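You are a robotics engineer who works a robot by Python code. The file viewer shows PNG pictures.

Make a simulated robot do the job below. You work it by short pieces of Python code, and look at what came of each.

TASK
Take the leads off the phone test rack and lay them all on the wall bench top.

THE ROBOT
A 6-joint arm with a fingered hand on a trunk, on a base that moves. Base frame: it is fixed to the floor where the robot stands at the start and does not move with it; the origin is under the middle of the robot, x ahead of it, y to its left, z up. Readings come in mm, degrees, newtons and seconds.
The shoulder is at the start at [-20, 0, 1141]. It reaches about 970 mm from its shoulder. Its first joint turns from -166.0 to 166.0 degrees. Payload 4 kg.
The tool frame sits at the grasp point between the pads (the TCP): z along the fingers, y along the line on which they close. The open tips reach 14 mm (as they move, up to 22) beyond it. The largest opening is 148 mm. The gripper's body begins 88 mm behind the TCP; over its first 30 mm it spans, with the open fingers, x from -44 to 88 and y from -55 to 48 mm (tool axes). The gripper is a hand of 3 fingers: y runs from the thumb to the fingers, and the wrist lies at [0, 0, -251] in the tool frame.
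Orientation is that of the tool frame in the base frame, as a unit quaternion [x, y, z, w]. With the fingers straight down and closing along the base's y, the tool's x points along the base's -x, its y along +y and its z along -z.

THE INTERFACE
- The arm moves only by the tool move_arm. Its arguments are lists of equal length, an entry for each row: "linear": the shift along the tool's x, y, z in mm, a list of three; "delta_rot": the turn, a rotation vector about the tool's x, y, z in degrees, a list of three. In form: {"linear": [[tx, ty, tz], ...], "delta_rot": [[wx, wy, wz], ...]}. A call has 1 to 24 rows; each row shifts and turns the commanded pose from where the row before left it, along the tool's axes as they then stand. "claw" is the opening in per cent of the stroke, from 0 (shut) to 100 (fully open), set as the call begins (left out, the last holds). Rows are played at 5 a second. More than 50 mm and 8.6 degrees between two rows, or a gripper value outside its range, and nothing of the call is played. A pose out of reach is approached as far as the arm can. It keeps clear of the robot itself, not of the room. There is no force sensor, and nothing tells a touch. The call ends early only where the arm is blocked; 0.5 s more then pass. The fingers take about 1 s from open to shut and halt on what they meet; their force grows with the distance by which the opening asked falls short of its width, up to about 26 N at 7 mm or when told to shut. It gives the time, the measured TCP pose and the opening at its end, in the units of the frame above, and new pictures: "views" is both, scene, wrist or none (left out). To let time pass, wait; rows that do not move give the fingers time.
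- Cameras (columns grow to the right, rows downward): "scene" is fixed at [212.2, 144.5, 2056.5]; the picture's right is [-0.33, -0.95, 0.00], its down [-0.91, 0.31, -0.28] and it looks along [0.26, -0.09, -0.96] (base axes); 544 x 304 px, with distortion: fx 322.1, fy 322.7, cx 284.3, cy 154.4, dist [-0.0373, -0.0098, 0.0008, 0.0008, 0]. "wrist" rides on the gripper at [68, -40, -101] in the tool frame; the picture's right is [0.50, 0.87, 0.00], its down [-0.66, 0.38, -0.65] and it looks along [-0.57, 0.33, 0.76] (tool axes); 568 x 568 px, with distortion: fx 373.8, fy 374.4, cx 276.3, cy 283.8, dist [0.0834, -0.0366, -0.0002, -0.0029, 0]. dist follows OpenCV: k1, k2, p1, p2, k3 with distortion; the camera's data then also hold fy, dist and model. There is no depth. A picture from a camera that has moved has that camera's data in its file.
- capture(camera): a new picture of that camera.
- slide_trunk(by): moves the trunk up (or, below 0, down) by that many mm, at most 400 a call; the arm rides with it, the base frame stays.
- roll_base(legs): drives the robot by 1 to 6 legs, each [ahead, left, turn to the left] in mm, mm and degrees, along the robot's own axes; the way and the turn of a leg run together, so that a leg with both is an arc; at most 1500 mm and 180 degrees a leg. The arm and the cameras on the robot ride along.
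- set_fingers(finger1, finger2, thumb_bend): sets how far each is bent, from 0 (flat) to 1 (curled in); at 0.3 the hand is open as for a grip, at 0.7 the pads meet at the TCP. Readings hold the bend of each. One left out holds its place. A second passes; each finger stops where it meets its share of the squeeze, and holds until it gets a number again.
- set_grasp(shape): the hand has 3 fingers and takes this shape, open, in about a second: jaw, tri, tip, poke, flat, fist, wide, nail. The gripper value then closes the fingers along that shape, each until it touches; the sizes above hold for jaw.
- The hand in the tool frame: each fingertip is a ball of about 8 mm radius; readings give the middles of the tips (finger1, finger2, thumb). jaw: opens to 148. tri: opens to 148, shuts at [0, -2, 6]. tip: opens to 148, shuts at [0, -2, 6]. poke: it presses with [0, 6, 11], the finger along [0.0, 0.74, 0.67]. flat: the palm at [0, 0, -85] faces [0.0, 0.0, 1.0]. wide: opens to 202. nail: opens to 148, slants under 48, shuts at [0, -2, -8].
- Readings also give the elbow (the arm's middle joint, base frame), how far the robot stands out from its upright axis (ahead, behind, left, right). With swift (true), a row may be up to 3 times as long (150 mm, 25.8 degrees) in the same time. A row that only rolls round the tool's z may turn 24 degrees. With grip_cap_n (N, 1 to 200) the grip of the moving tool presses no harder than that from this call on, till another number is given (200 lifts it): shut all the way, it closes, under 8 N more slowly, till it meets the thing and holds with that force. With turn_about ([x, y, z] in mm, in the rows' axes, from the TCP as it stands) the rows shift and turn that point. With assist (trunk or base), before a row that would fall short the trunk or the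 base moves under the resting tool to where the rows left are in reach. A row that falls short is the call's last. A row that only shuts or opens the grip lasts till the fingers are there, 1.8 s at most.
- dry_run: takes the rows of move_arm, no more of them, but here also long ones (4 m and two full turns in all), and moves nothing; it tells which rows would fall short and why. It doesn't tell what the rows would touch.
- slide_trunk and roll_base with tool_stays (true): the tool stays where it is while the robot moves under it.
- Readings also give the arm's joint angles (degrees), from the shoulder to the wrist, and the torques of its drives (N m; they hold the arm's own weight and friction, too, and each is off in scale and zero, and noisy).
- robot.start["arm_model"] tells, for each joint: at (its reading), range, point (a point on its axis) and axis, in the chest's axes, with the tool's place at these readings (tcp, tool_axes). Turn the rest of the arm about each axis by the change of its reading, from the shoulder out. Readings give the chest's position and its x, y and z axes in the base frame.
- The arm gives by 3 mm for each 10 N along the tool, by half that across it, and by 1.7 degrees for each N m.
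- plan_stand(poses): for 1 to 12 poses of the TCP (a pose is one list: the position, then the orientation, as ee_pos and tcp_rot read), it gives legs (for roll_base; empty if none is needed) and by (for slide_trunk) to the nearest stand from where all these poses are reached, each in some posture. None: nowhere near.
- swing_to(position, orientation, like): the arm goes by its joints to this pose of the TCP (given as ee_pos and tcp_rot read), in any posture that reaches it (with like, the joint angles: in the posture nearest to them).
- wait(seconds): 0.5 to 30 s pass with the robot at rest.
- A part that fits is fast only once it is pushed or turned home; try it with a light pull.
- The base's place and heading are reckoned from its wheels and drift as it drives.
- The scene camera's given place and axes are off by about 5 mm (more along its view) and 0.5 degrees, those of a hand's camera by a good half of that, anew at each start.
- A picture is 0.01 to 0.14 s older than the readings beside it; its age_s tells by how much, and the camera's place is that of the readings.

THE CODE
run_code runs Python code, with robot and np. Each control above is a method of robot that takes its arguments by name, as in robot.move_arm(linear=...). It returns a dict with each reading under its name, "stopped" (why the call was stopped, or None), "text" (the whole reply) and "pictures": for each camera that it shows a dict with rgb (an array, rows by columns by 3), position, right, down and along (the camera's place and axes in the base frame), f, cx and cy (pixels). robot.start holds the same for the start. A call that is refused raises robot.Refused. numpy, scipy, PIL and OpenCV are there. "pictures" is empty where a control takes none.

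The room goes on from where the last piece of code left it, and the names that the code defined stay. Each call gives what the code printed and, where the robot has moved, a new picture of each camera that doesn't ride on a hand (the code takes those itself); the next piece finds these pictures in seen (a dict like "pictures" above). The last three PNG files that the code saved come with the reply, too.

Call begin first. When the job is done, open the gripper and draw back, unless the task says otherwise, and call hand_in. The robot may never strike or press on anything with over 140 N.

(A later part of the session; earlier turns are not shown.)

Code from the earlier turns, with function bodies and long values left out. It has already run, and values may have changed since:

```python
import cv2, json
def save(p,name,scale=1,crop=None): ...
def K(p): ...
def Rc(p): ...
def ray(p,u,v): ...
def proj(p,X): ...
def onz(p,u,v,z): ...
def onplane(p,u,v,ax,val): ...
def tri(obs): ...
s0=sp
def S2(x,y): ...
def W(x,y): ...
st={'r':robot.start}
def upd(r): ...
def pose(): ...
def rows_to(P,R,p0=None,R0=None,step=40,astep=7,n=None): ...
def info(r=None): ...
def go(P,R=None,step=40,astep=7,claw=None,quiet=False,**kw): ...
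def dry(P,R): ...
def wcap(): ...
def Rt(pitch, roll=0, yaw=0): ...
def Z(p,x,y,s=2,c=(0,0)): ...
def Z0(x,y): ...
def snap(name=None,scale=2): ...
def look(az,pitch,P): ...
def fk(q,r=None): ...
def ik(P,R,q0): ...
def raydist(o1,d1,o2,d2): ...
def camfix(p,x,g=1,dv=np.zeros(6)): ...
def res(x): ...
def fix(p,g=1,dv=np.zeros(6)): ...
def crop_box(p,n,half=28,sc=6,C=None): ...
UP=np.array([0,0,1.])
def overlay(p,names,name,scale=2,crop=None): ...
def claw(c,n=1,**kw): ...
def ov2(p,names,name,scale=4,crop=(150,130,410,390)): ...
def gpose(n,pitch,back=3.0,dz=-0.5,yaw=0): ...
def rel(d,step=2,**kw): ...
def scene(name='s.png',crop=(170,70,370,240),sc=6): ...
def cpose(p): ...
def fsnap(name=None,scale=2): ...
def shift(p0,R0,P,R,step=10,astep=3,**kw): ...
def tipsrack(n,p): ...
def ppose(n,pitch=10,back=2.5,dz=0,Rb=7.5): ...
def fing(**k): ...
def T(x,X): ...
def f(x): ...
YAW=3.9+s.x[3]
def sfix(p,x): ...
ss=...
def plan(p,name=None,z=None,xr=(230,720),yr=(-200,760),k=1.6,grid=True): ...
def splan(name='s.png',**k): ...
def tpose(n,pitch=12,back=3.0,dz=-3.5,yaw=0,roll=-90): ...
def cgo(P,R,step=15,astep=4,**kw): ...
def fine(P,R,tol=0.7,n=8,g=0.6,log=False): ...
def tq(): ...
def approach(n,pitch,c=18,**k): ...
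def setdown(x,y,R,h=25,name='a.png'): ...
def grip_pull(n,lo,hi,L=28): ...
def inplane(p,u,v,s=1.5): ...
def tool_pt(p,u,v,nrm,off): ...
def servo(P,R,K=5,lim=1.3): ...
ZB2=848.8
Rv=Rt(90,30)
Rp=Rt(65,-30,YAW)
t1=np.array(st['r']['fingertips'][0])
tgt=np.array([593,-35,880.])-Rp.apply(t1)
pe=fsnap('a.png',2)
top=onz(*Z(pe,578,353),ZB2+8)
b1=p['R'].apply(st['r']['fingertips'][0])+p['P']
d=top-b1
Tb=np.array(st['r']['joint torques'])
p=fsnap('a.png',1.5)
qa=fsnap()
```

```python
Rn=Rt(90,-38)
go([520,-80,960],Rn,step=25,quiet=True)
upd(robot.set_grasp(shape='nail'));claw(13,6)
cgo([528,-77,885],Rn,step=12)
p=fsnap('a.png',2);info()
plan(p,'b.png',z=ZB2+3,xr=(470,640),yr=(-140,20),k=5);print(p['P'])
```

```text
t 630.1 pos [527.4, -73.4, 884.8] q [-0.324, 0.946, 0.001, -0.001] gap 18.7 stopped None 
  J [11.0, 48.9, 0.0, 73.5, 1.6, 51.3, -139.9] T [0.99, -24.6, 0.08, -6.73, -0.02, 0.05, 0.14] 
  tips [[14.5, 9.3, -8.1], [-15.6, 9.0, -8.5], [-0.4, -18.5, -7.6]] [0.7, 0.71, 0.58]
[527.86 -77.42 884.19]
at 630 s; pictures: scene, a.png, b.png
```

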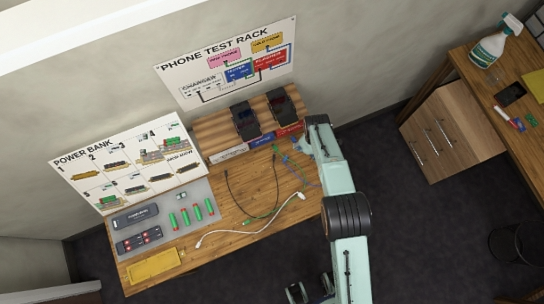

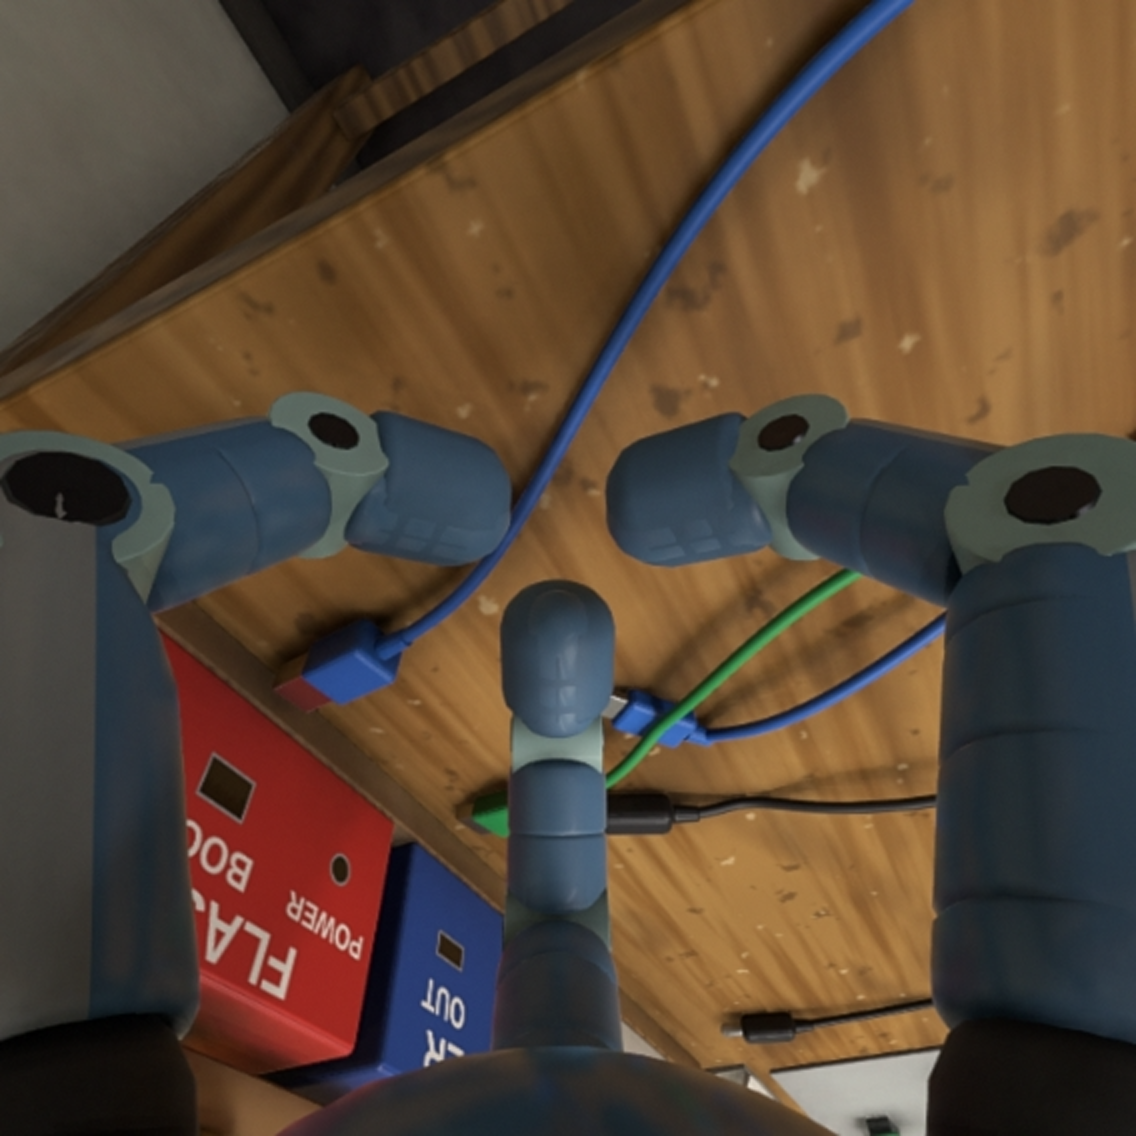

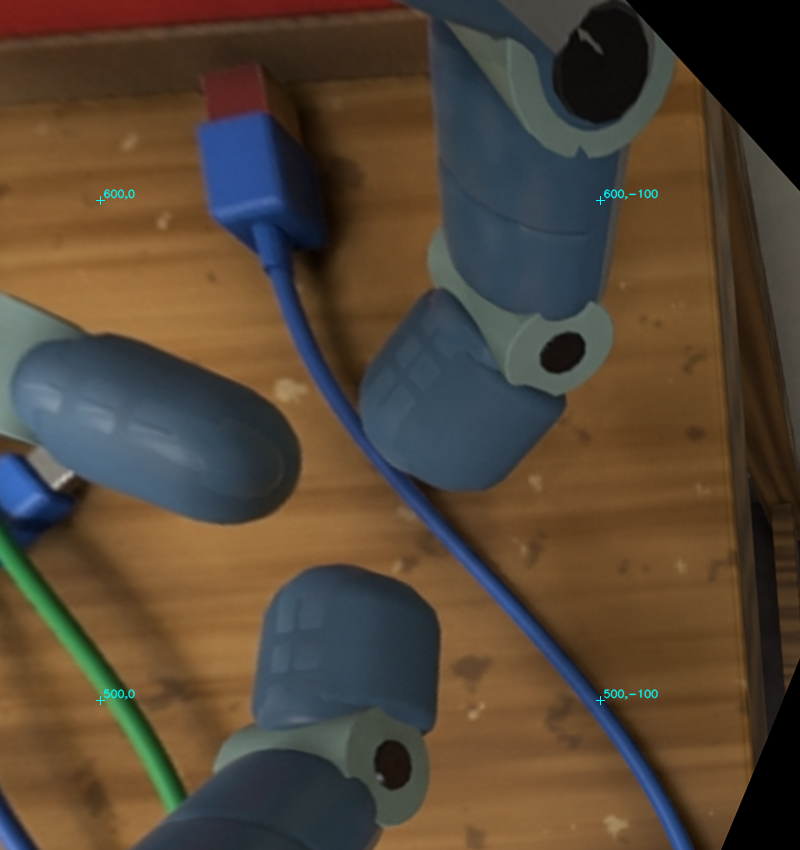

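```python
yv=Rn.apply([0,1,0])
rel(4.5*yv-25*UP,5);upd(robot.wait(seconds=0.5));Tb=np.array(st['r']['joint torques'])
for k in range(16):
    rel(-1.0*UP);upd(robot.wait(seconds=0.5));dT=np.array(st['r']['joint torques'])-Tb
    print(k,st['r']['ee_pos'],dT[[0,1,3]])
    if dT[1]>0.9 or abs(dT[3])>1.0: break
a=ov2(fsnap(),[],None,3,(150,170,410,430))
claw(0,8,grip_cap_n=7);info()
b=ov2(fsnap(),[],None,3,(150,170,410,430))
rel(10*UP,2.5);info()
p=fsnap('b.png',1.5);save(np.hstack([a,b]),'a.png')
```

```text
0 [527.2, -72.1, 859.2] [-0.08  0.05  0.1 ]
1 [526.1, -71.9, 857.3] [-0.14 -0.05  0.  ]
2 [525.7, -71.4, 857.7] [-0.25 -0.13  0.02]
3 [526.5, -73.1, 856.7] [-0.05  0.02  0.13]
4 [526.1, -71.6, 856.0] [ 0.03 -0.06  0.13]
5 [527.0, -71.0, 852.8] [-0.03 -0.02  0.14]
6 [526.2, -71.4, 854.0] [0.04 0.01 0.14]
7 [525.8, -71.3, 852.4] [-0.12 -0.05  0.03]
8 [526.1, -70.6, 850.0] [-0.02  0.04  0.15]
9 [525.7, -71.5, 850.8] [-0.23  0.06  0.18]
10 [525.7, -71.5, 850.5] [-0.08  1.34  0.64]
t 645.0 pos [525.3, -71.1, 851.4] q [-0.325, 0.946, -0.001, -0.001] gap 0.0 stopped None 
  J [10.7, 51.8, 0.0, 74.0, 1.6, 47.9, -139.7] T [1.38, -22.59, -0.1, -5.32, 0.02, -0.14, 0.11] 
  tips [[6.6, 5.4, -7.6], [-6.9, 5.1, -7.2], [0.3, -7.0, -6.6]] [0.74, 0.74, 0.65]
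t 646.7 pos [526.6, -70.0, 858.8] q [-0.325, 0.946, 0.0, -0.001] gap 0.0 stopped None 
  J [10.7, 50.9, 0.0, 74.1, 1.6, 48.6, -139.7] T [1.35, -24.66, 0.11, -6.83, 0.05, 0.08, 0.12] 
  tips [[7.6, 4.0, -6.4], [-6.9, 5.1, -7.2], [0.3, -7.0, -6.6]] [0.74, 0.74, 0.65]
at 647 s; pictures: scene, b.png, a.png
```

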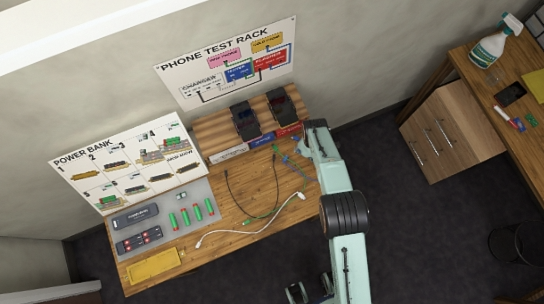

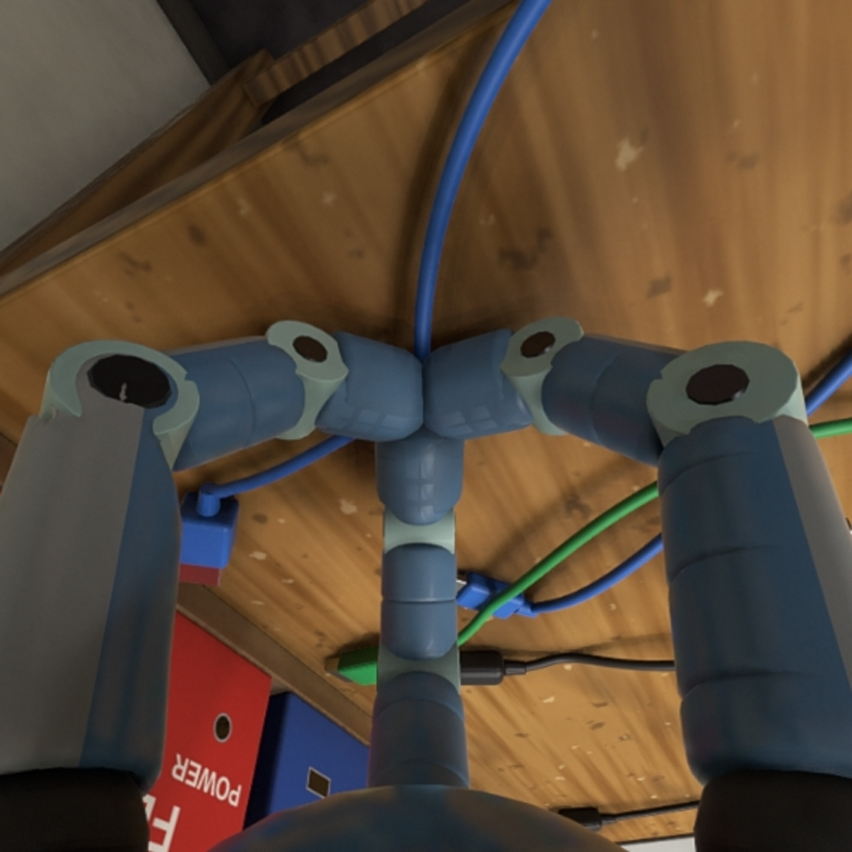

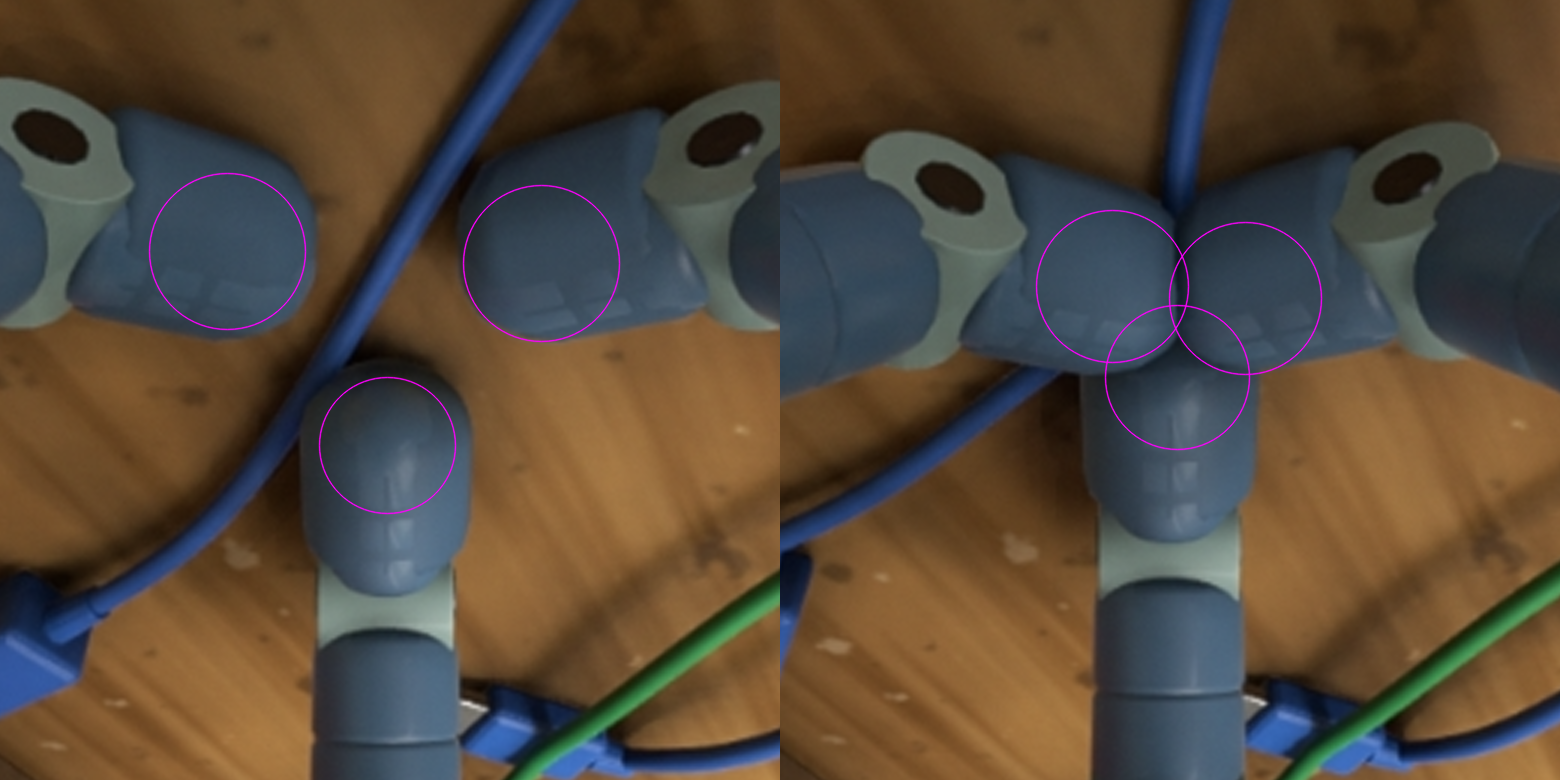

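```python
go([500,-62,862],Rt(90,-8),step=3,astep=2.5)
p=fsnap('a.png',1.5);plan(p,'b.png',z=ZB2+3,xr=(340,640),yr=(-170,60),k=3.5);scene()
```

```text
t 650.1 pos [500.9, -62.9, 862.2] q [-0.071, 0.997, -0.001, 0.001] gap 0.0 stopped None 
  J [10.4, 46.8, 0.0, 82.4, 1.6, 44.2, -109.8] T [1.52, -23.32, -0.02, -6.65, 0.01, 0.15, 0.18] 
  tips [[7.6, 4.0, -6.4], [-6.9, 5.1, -7.2], [0.3, -7.0, -6.6]] [0.74, 0.74, 0.65]
at 651 s; pictures: scene, a.png, b.png, s.png
```

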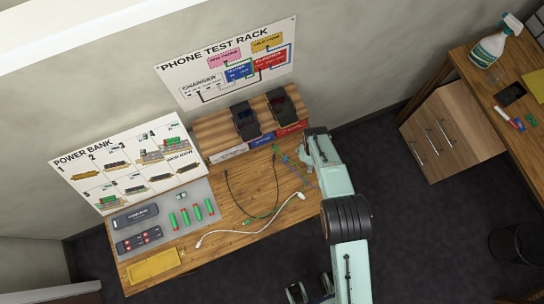

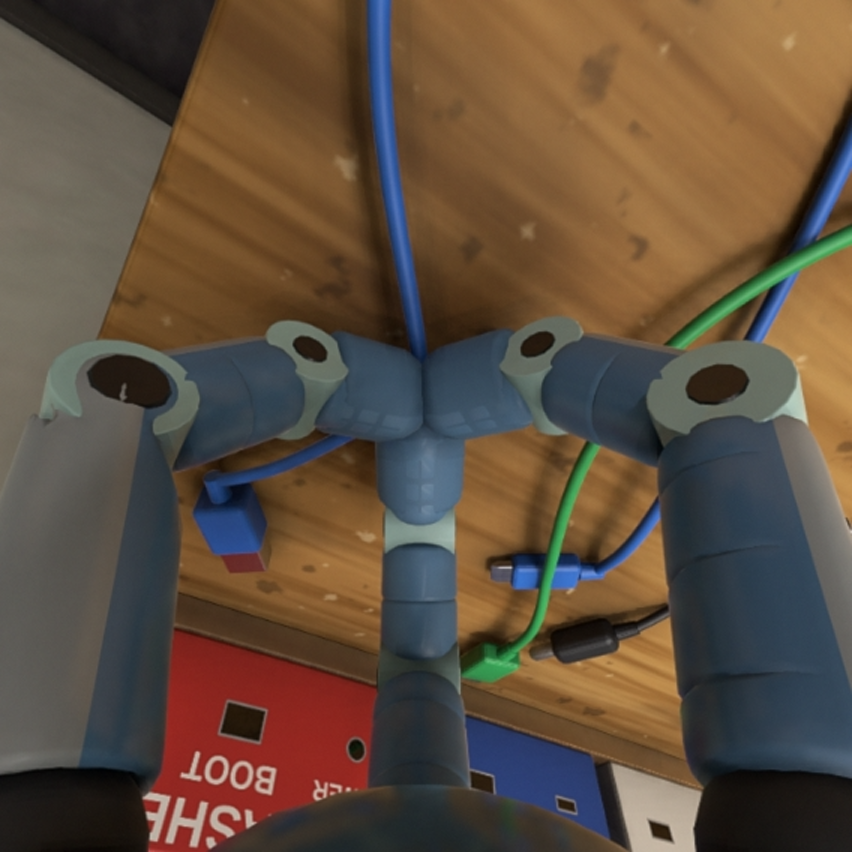

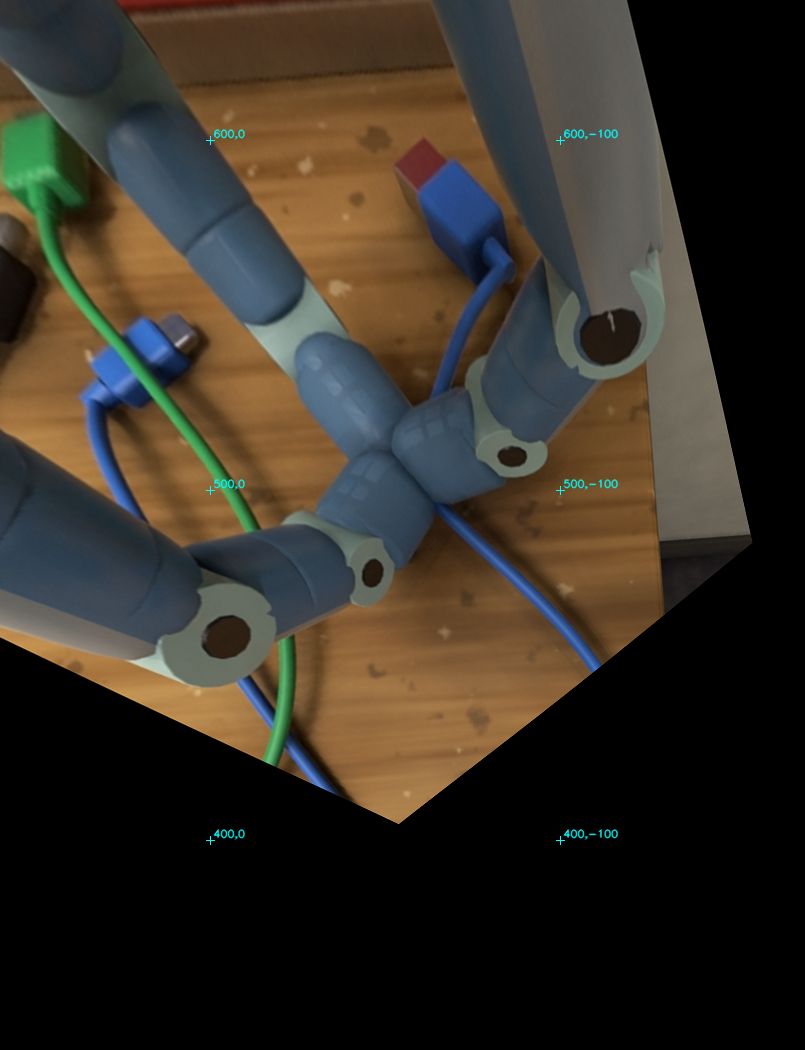

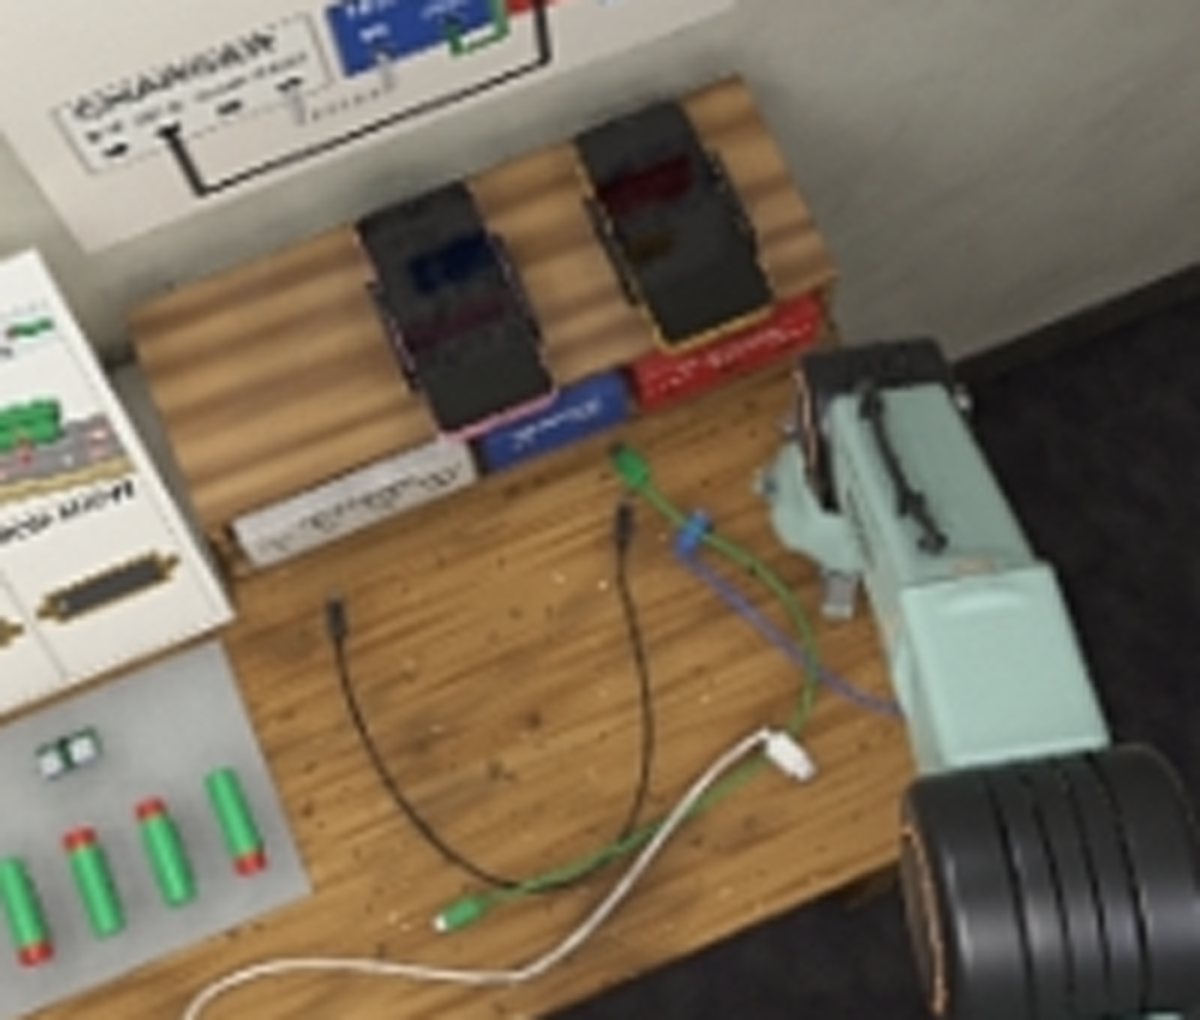

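```python
go([497,-55,857],Rt(90,5),step=3,astep=2.5,quiet=True)
claw(13,5);rel(35*UP,6)
go([385,-100,1030],Rv,quiet=True);upd(robot.set_grasp(shape='tip'));qa=fsnap('a.png',1.5)
plan(qa,'b.png',z=ZB2+3,xr=(310,650),yr=(-170,80),k=3.5);
```

```text
at 658 s; pictures: scene, a.png, b.png
```

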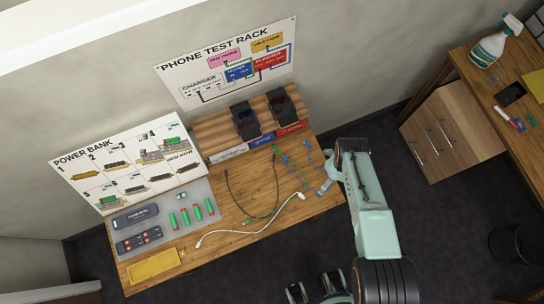

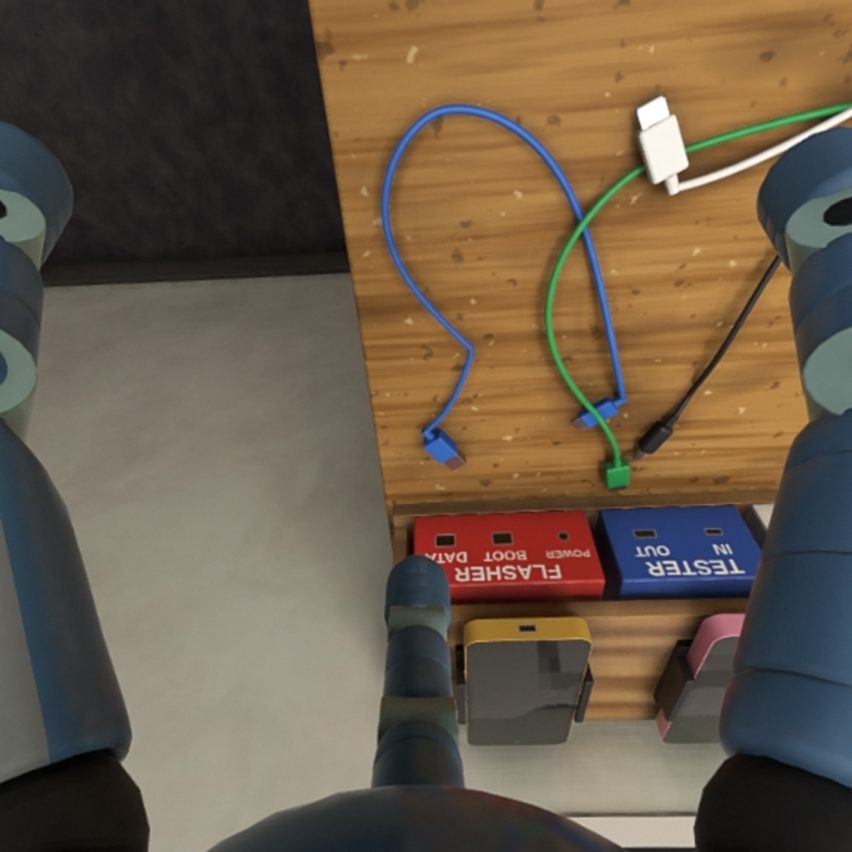

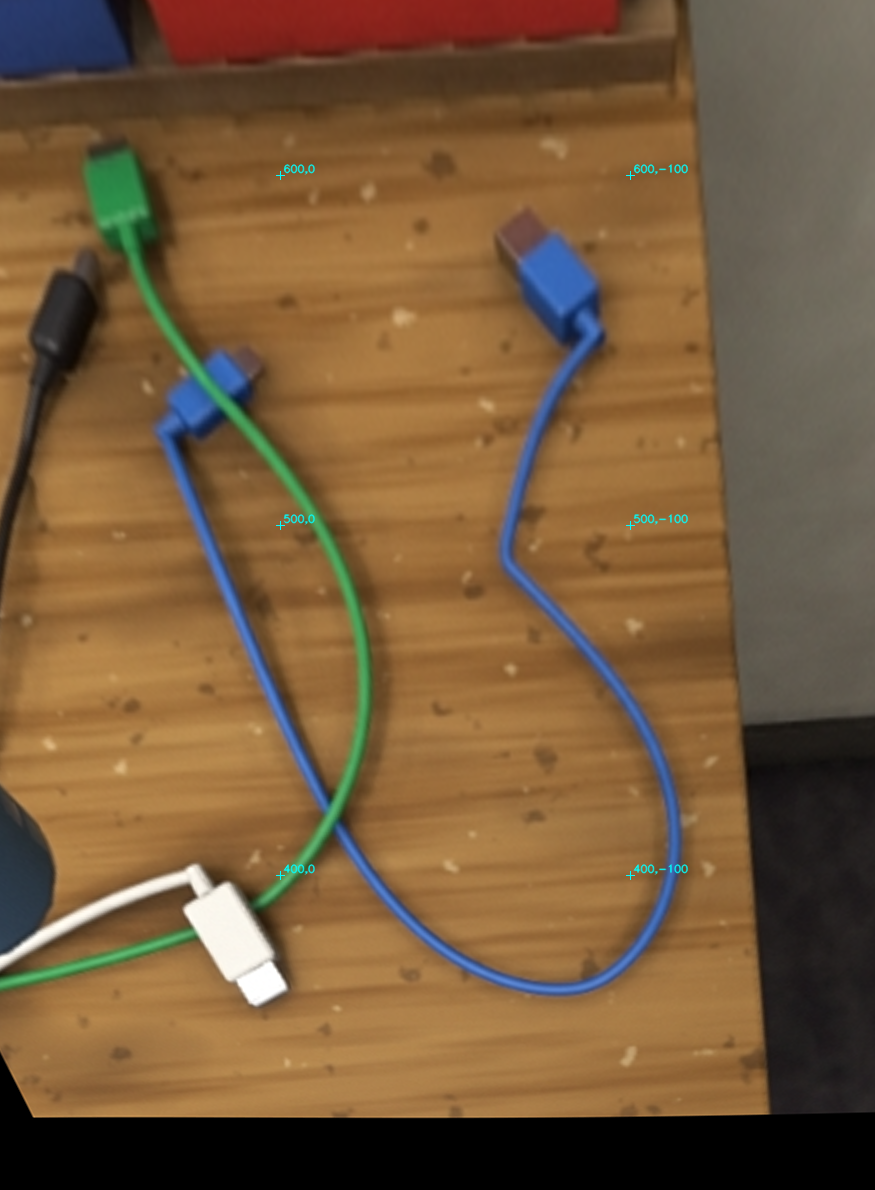

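```python
go([330,180,1080],Rt(90,30),quiet=True);q1=fsnap('a.png',1.5)
go([400,60,1060],Rt(90,-60),quiet=True);q2=fsnap()
go([400,330,1090],Rt(90,110),quiet=True);q3=fsnap()
kw=dict(z=ZB2+2,xr=(260,640),yr=(-150,490),k=2.2)
A=plan(q2,**kw);B=plan(q3,**kw)
save(np.vstack([A,B]),'b.png');save(np.hstack([q2['rgb'],q3['rgb']]),'c.png',1.4)
```

```text
at 671 s; pictures: scene, a.png, b.png, c.png
```

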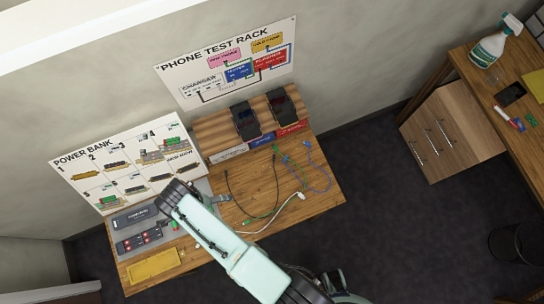

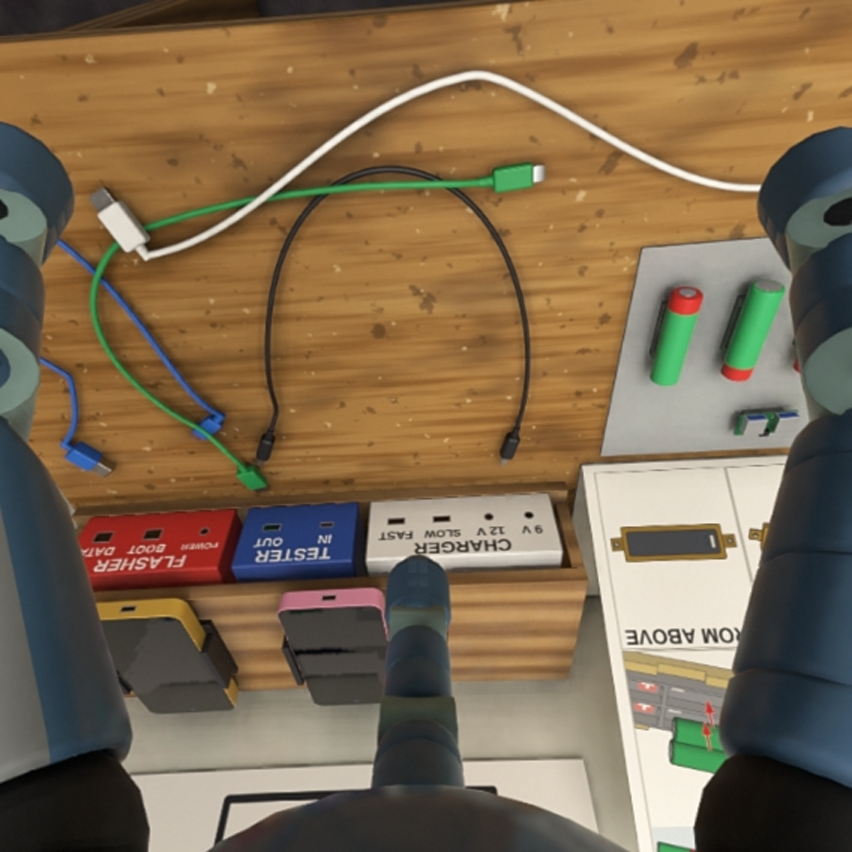

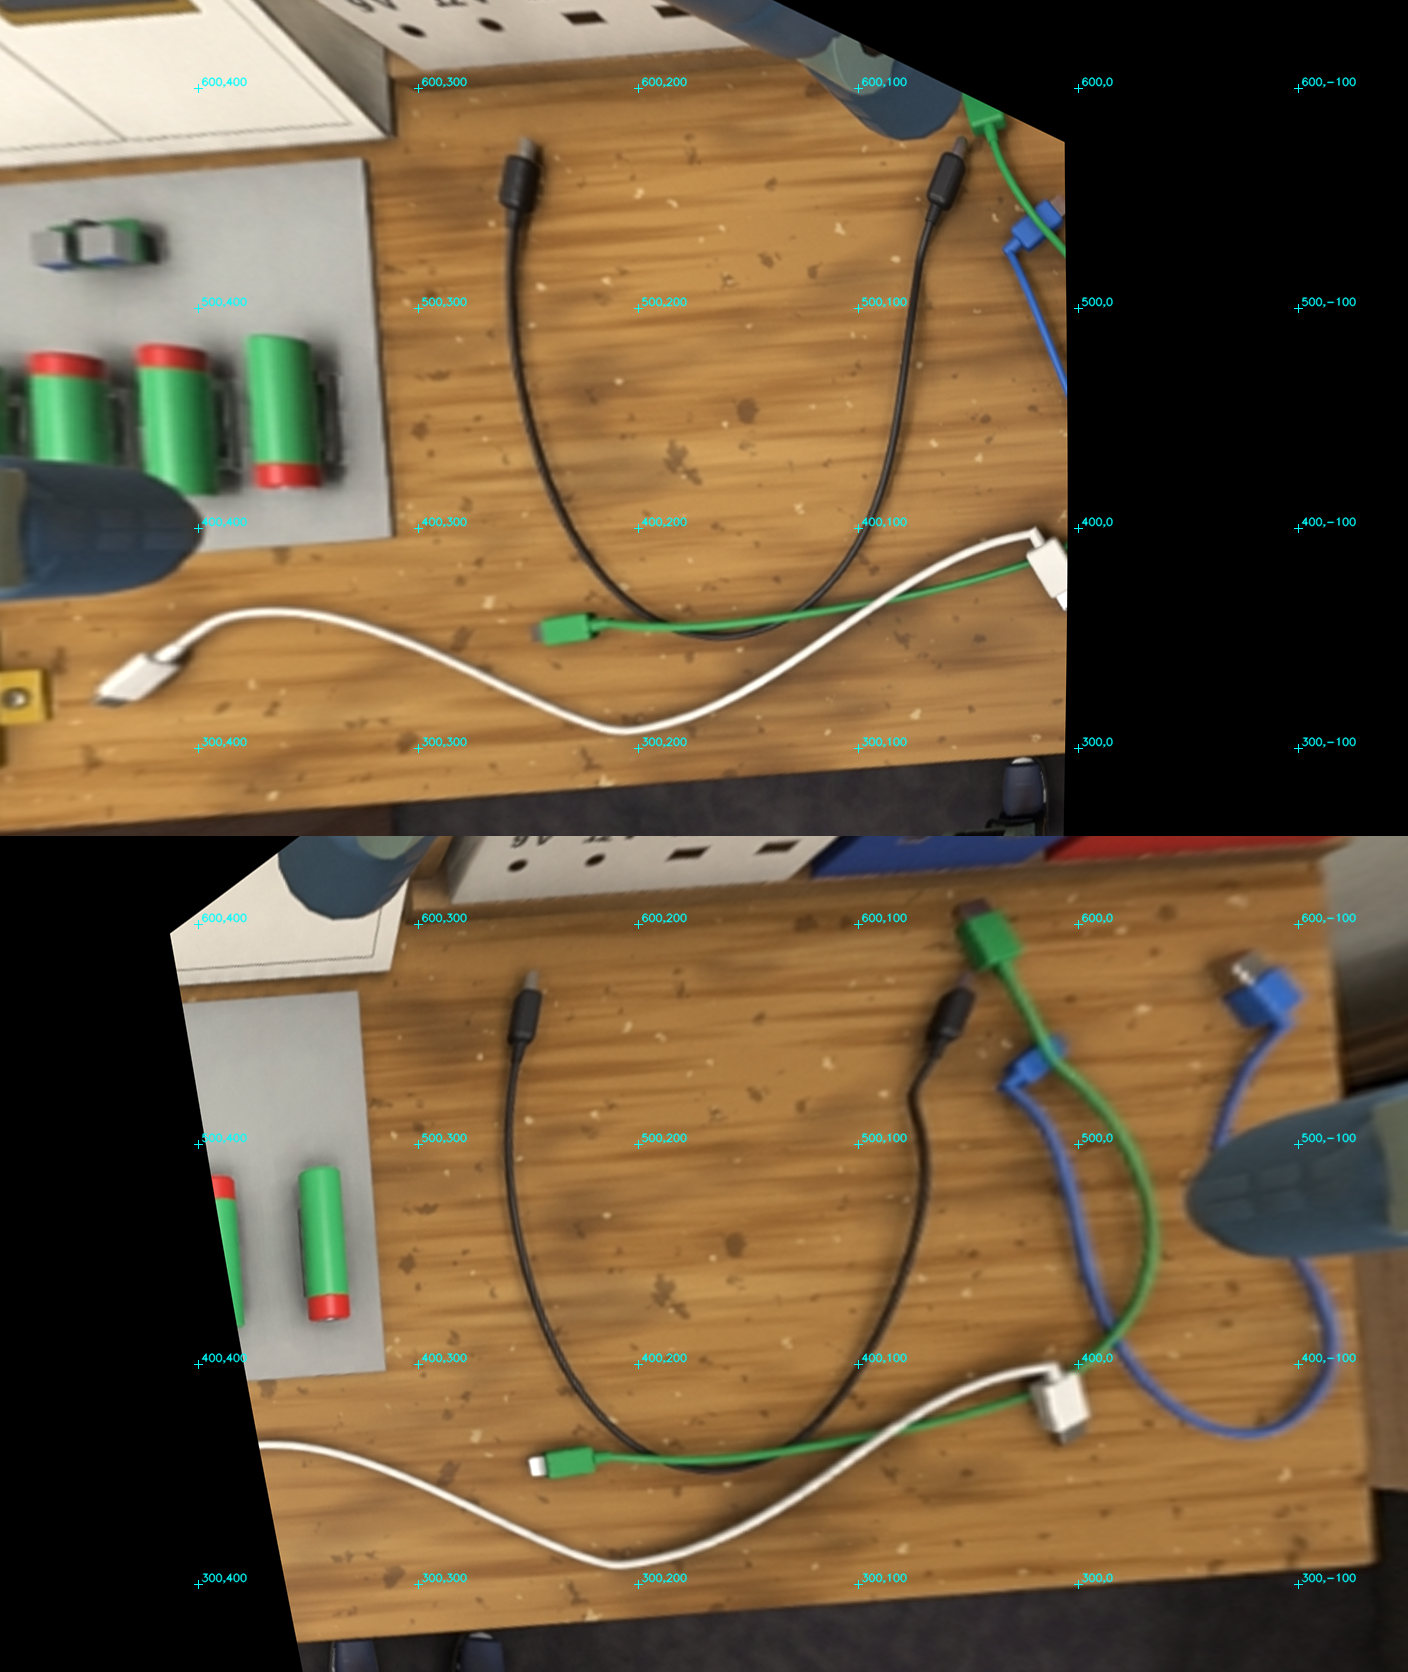

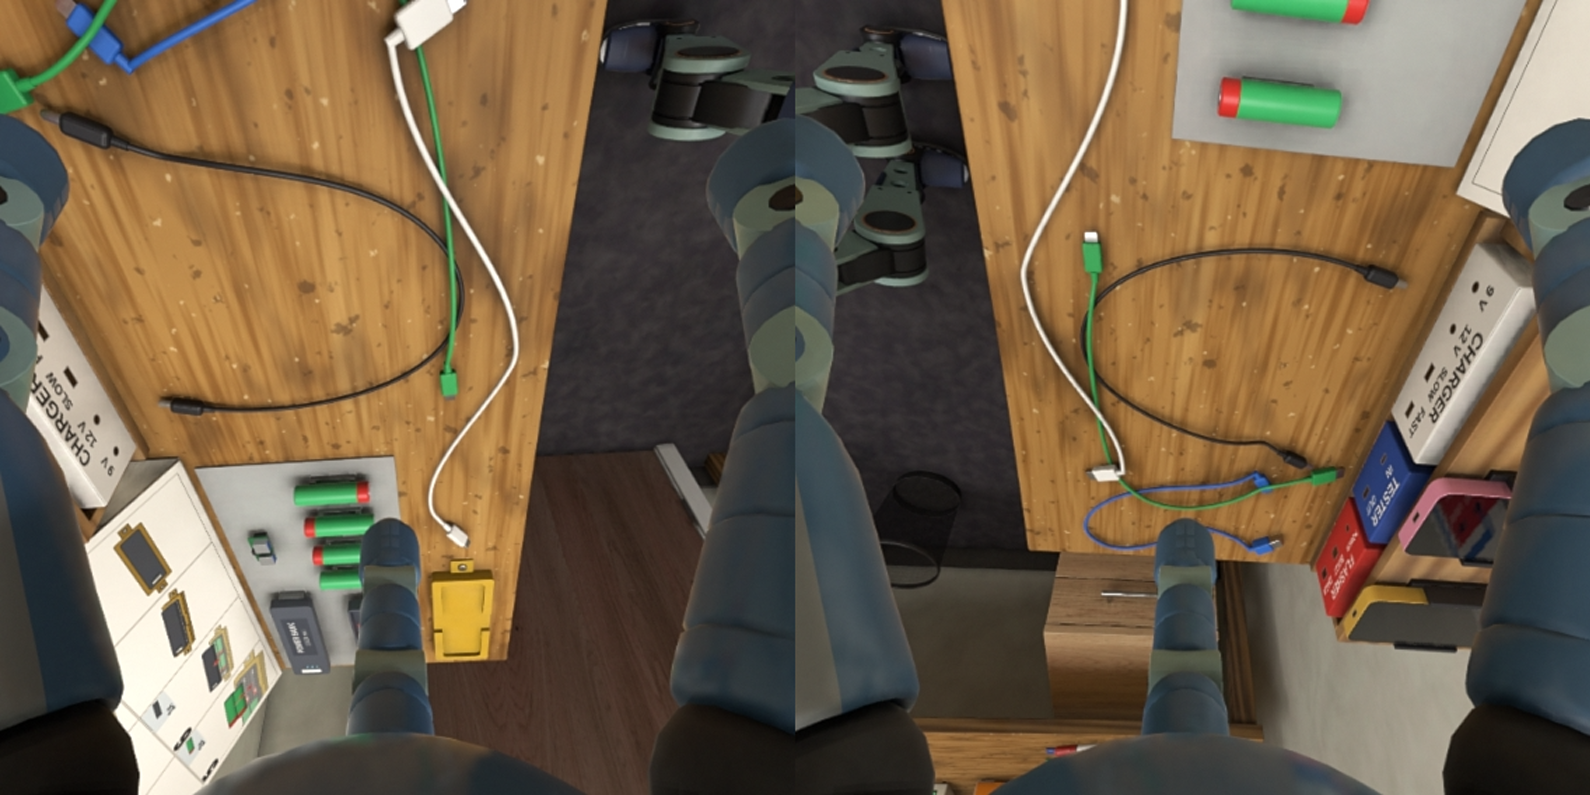

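```python
go([330,100,1250],Rt(90,60),quiet=True)
go([220,-280,1280],Rt(90,0),quiet=True,claw=100)
upd(robot.set_grasp(shape='jaw'))
upd(robot.wait(seconds=5));info()
s1=robot.capture(camera='scene')['pictures']['scene']
c=(30,50,370,304)
save(np.hstack([s0['rgb'][c[1]:c[3],c[0]:c[2]],s1['rgb'][c[1]:c[3],c[0]:c[2]]]),'a.png',2.4)
d=cv2.absdiff(cv2.GaussianBlur(s0['rgb'],(3,3),0),cv2.GaussianBlur(s1['rgb'],(3,3),0));save(np.clip(d.astype(int)*3,0,255).astype('u1'),'b.png',2.5)
plan(sfix(s1,ss.x),'c.png',xr=(230,680),yr=(-200,520),k=2);
```

```text
t 681.0 pos [219.6, -280.5, 1280.4] q [0.0, 1.0, -0.003, -0.003] gap 148.1 stopped None 
  J [51.5, 4.6, 0.0, 82.8, 4.8, 88.3, -141.6] T [1.62, -12.84, -0.03, -7.67, 0.02, 0.0, 0.16] 
  tips [[69.9, 41.1, 5.8], [-69.9, 41.0, 6.4], [0.9, -82.2, 6.7]] [0.3, 0.3, 0.3]
at 681 s; pictures: scene, a.png, b.png, c.png
```

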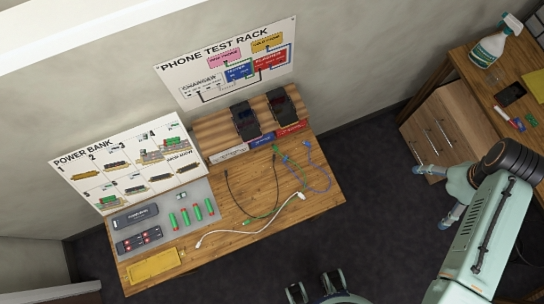

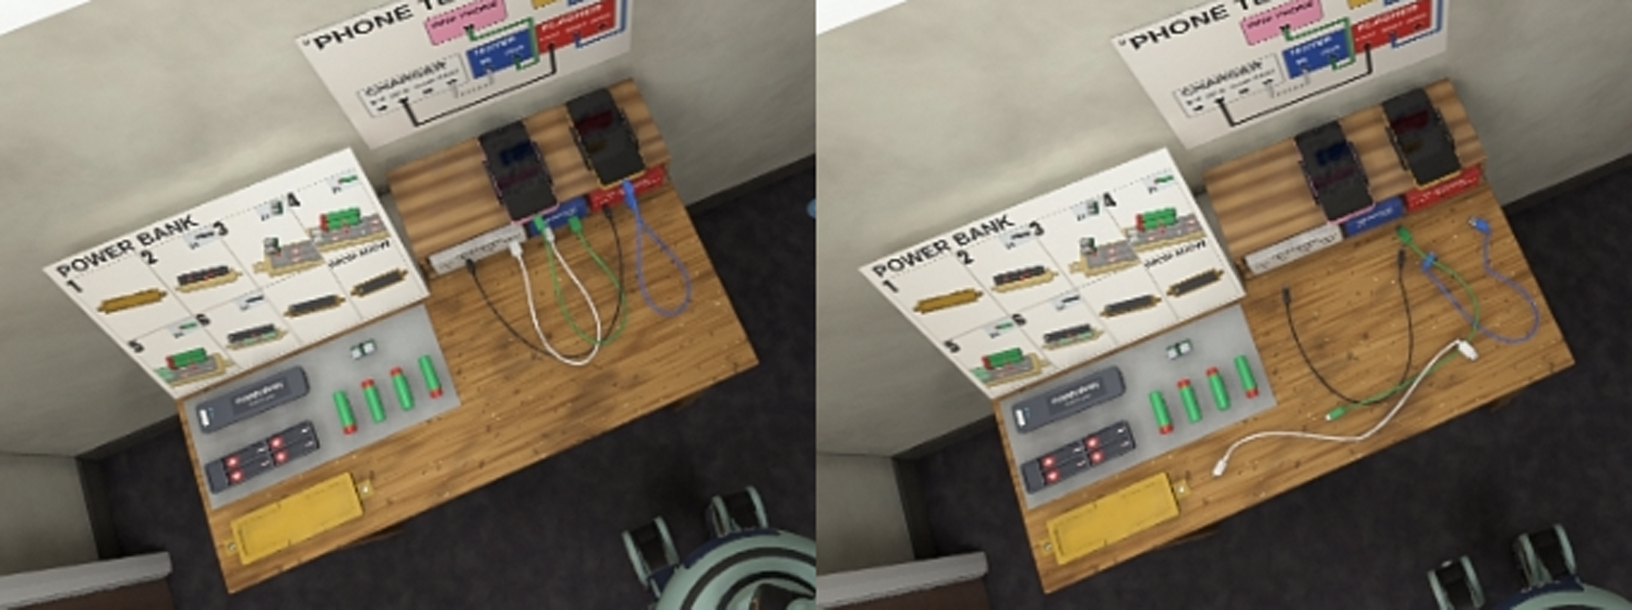

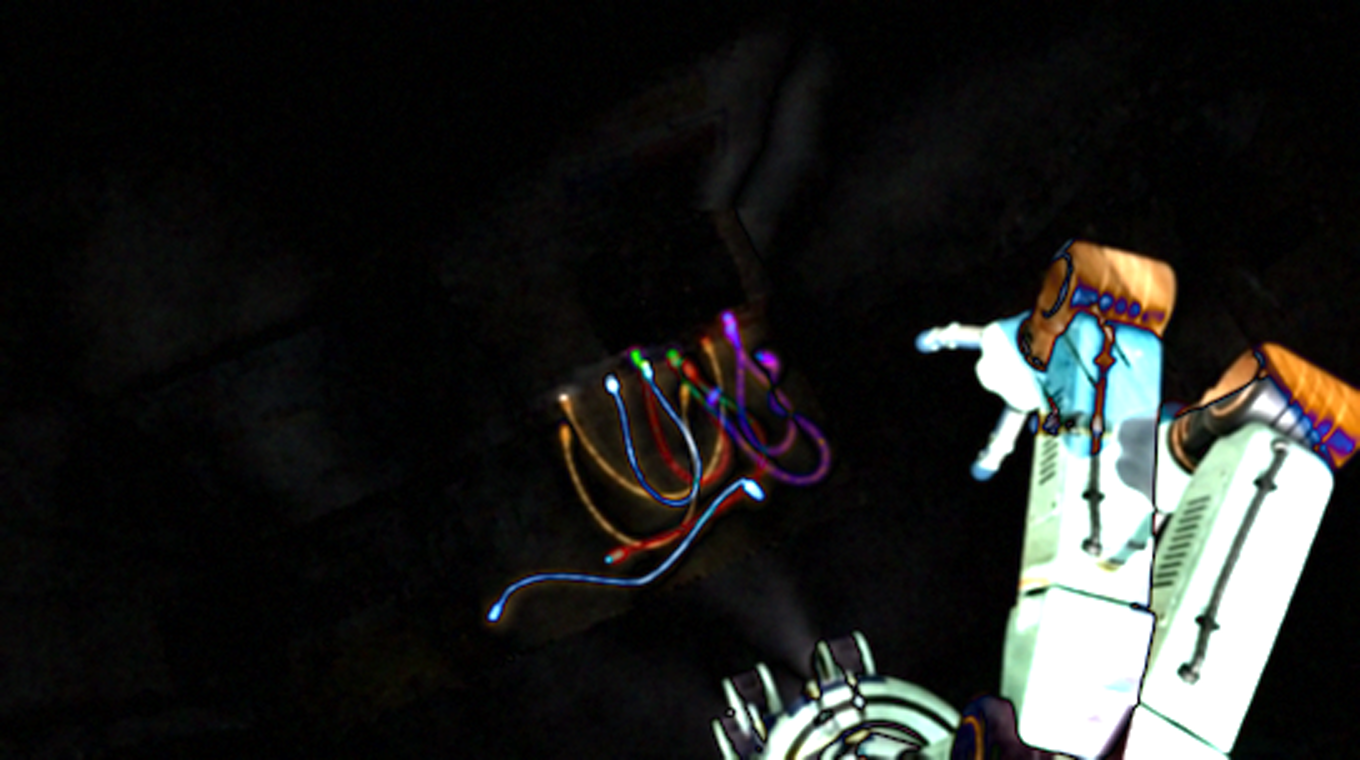

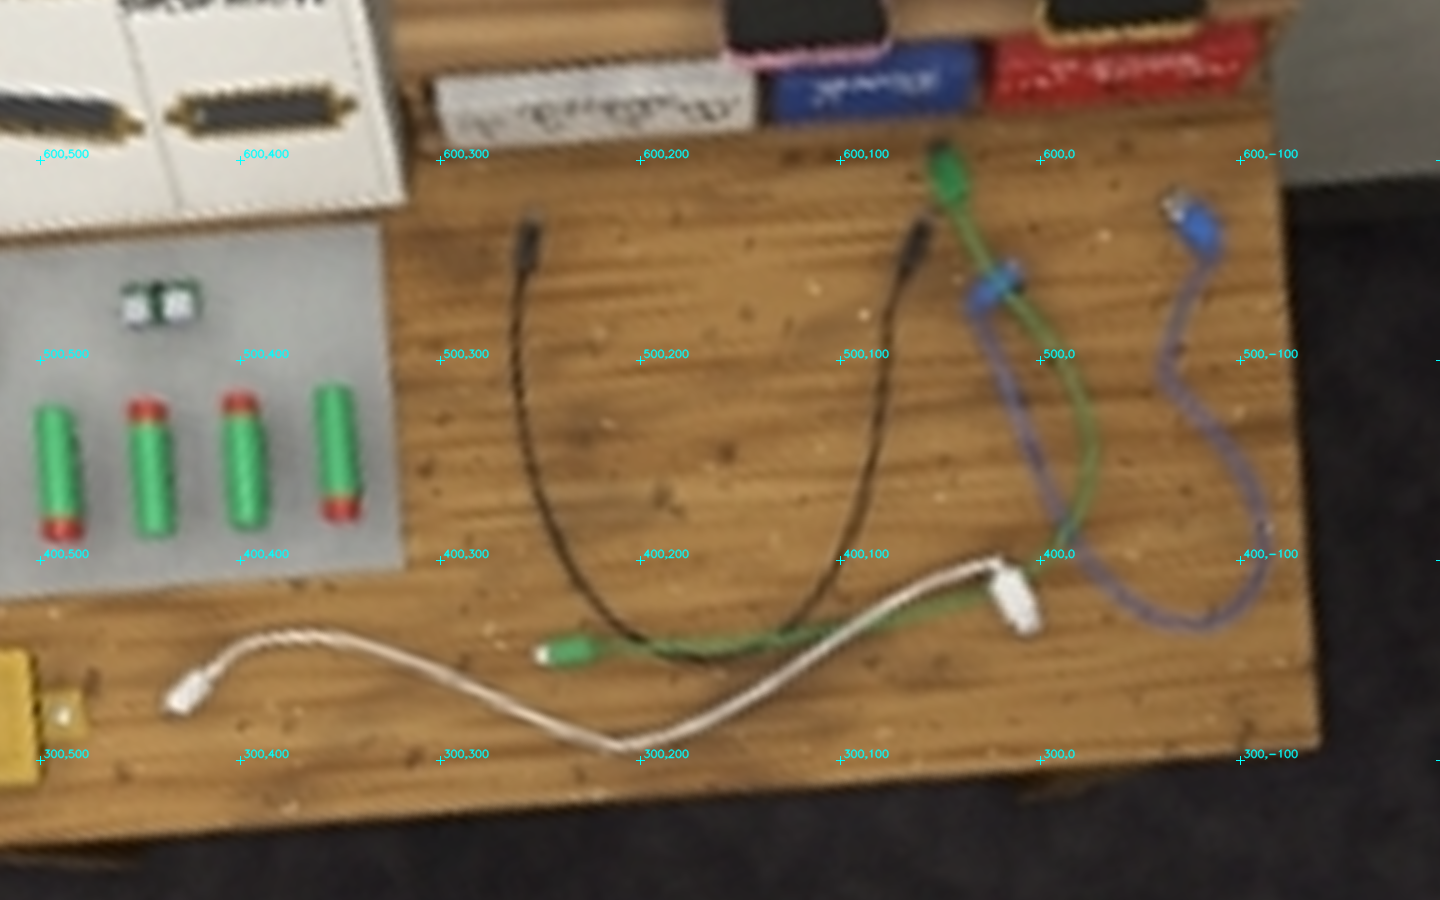

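Request:
hand_in()

```text
Handed in.
```

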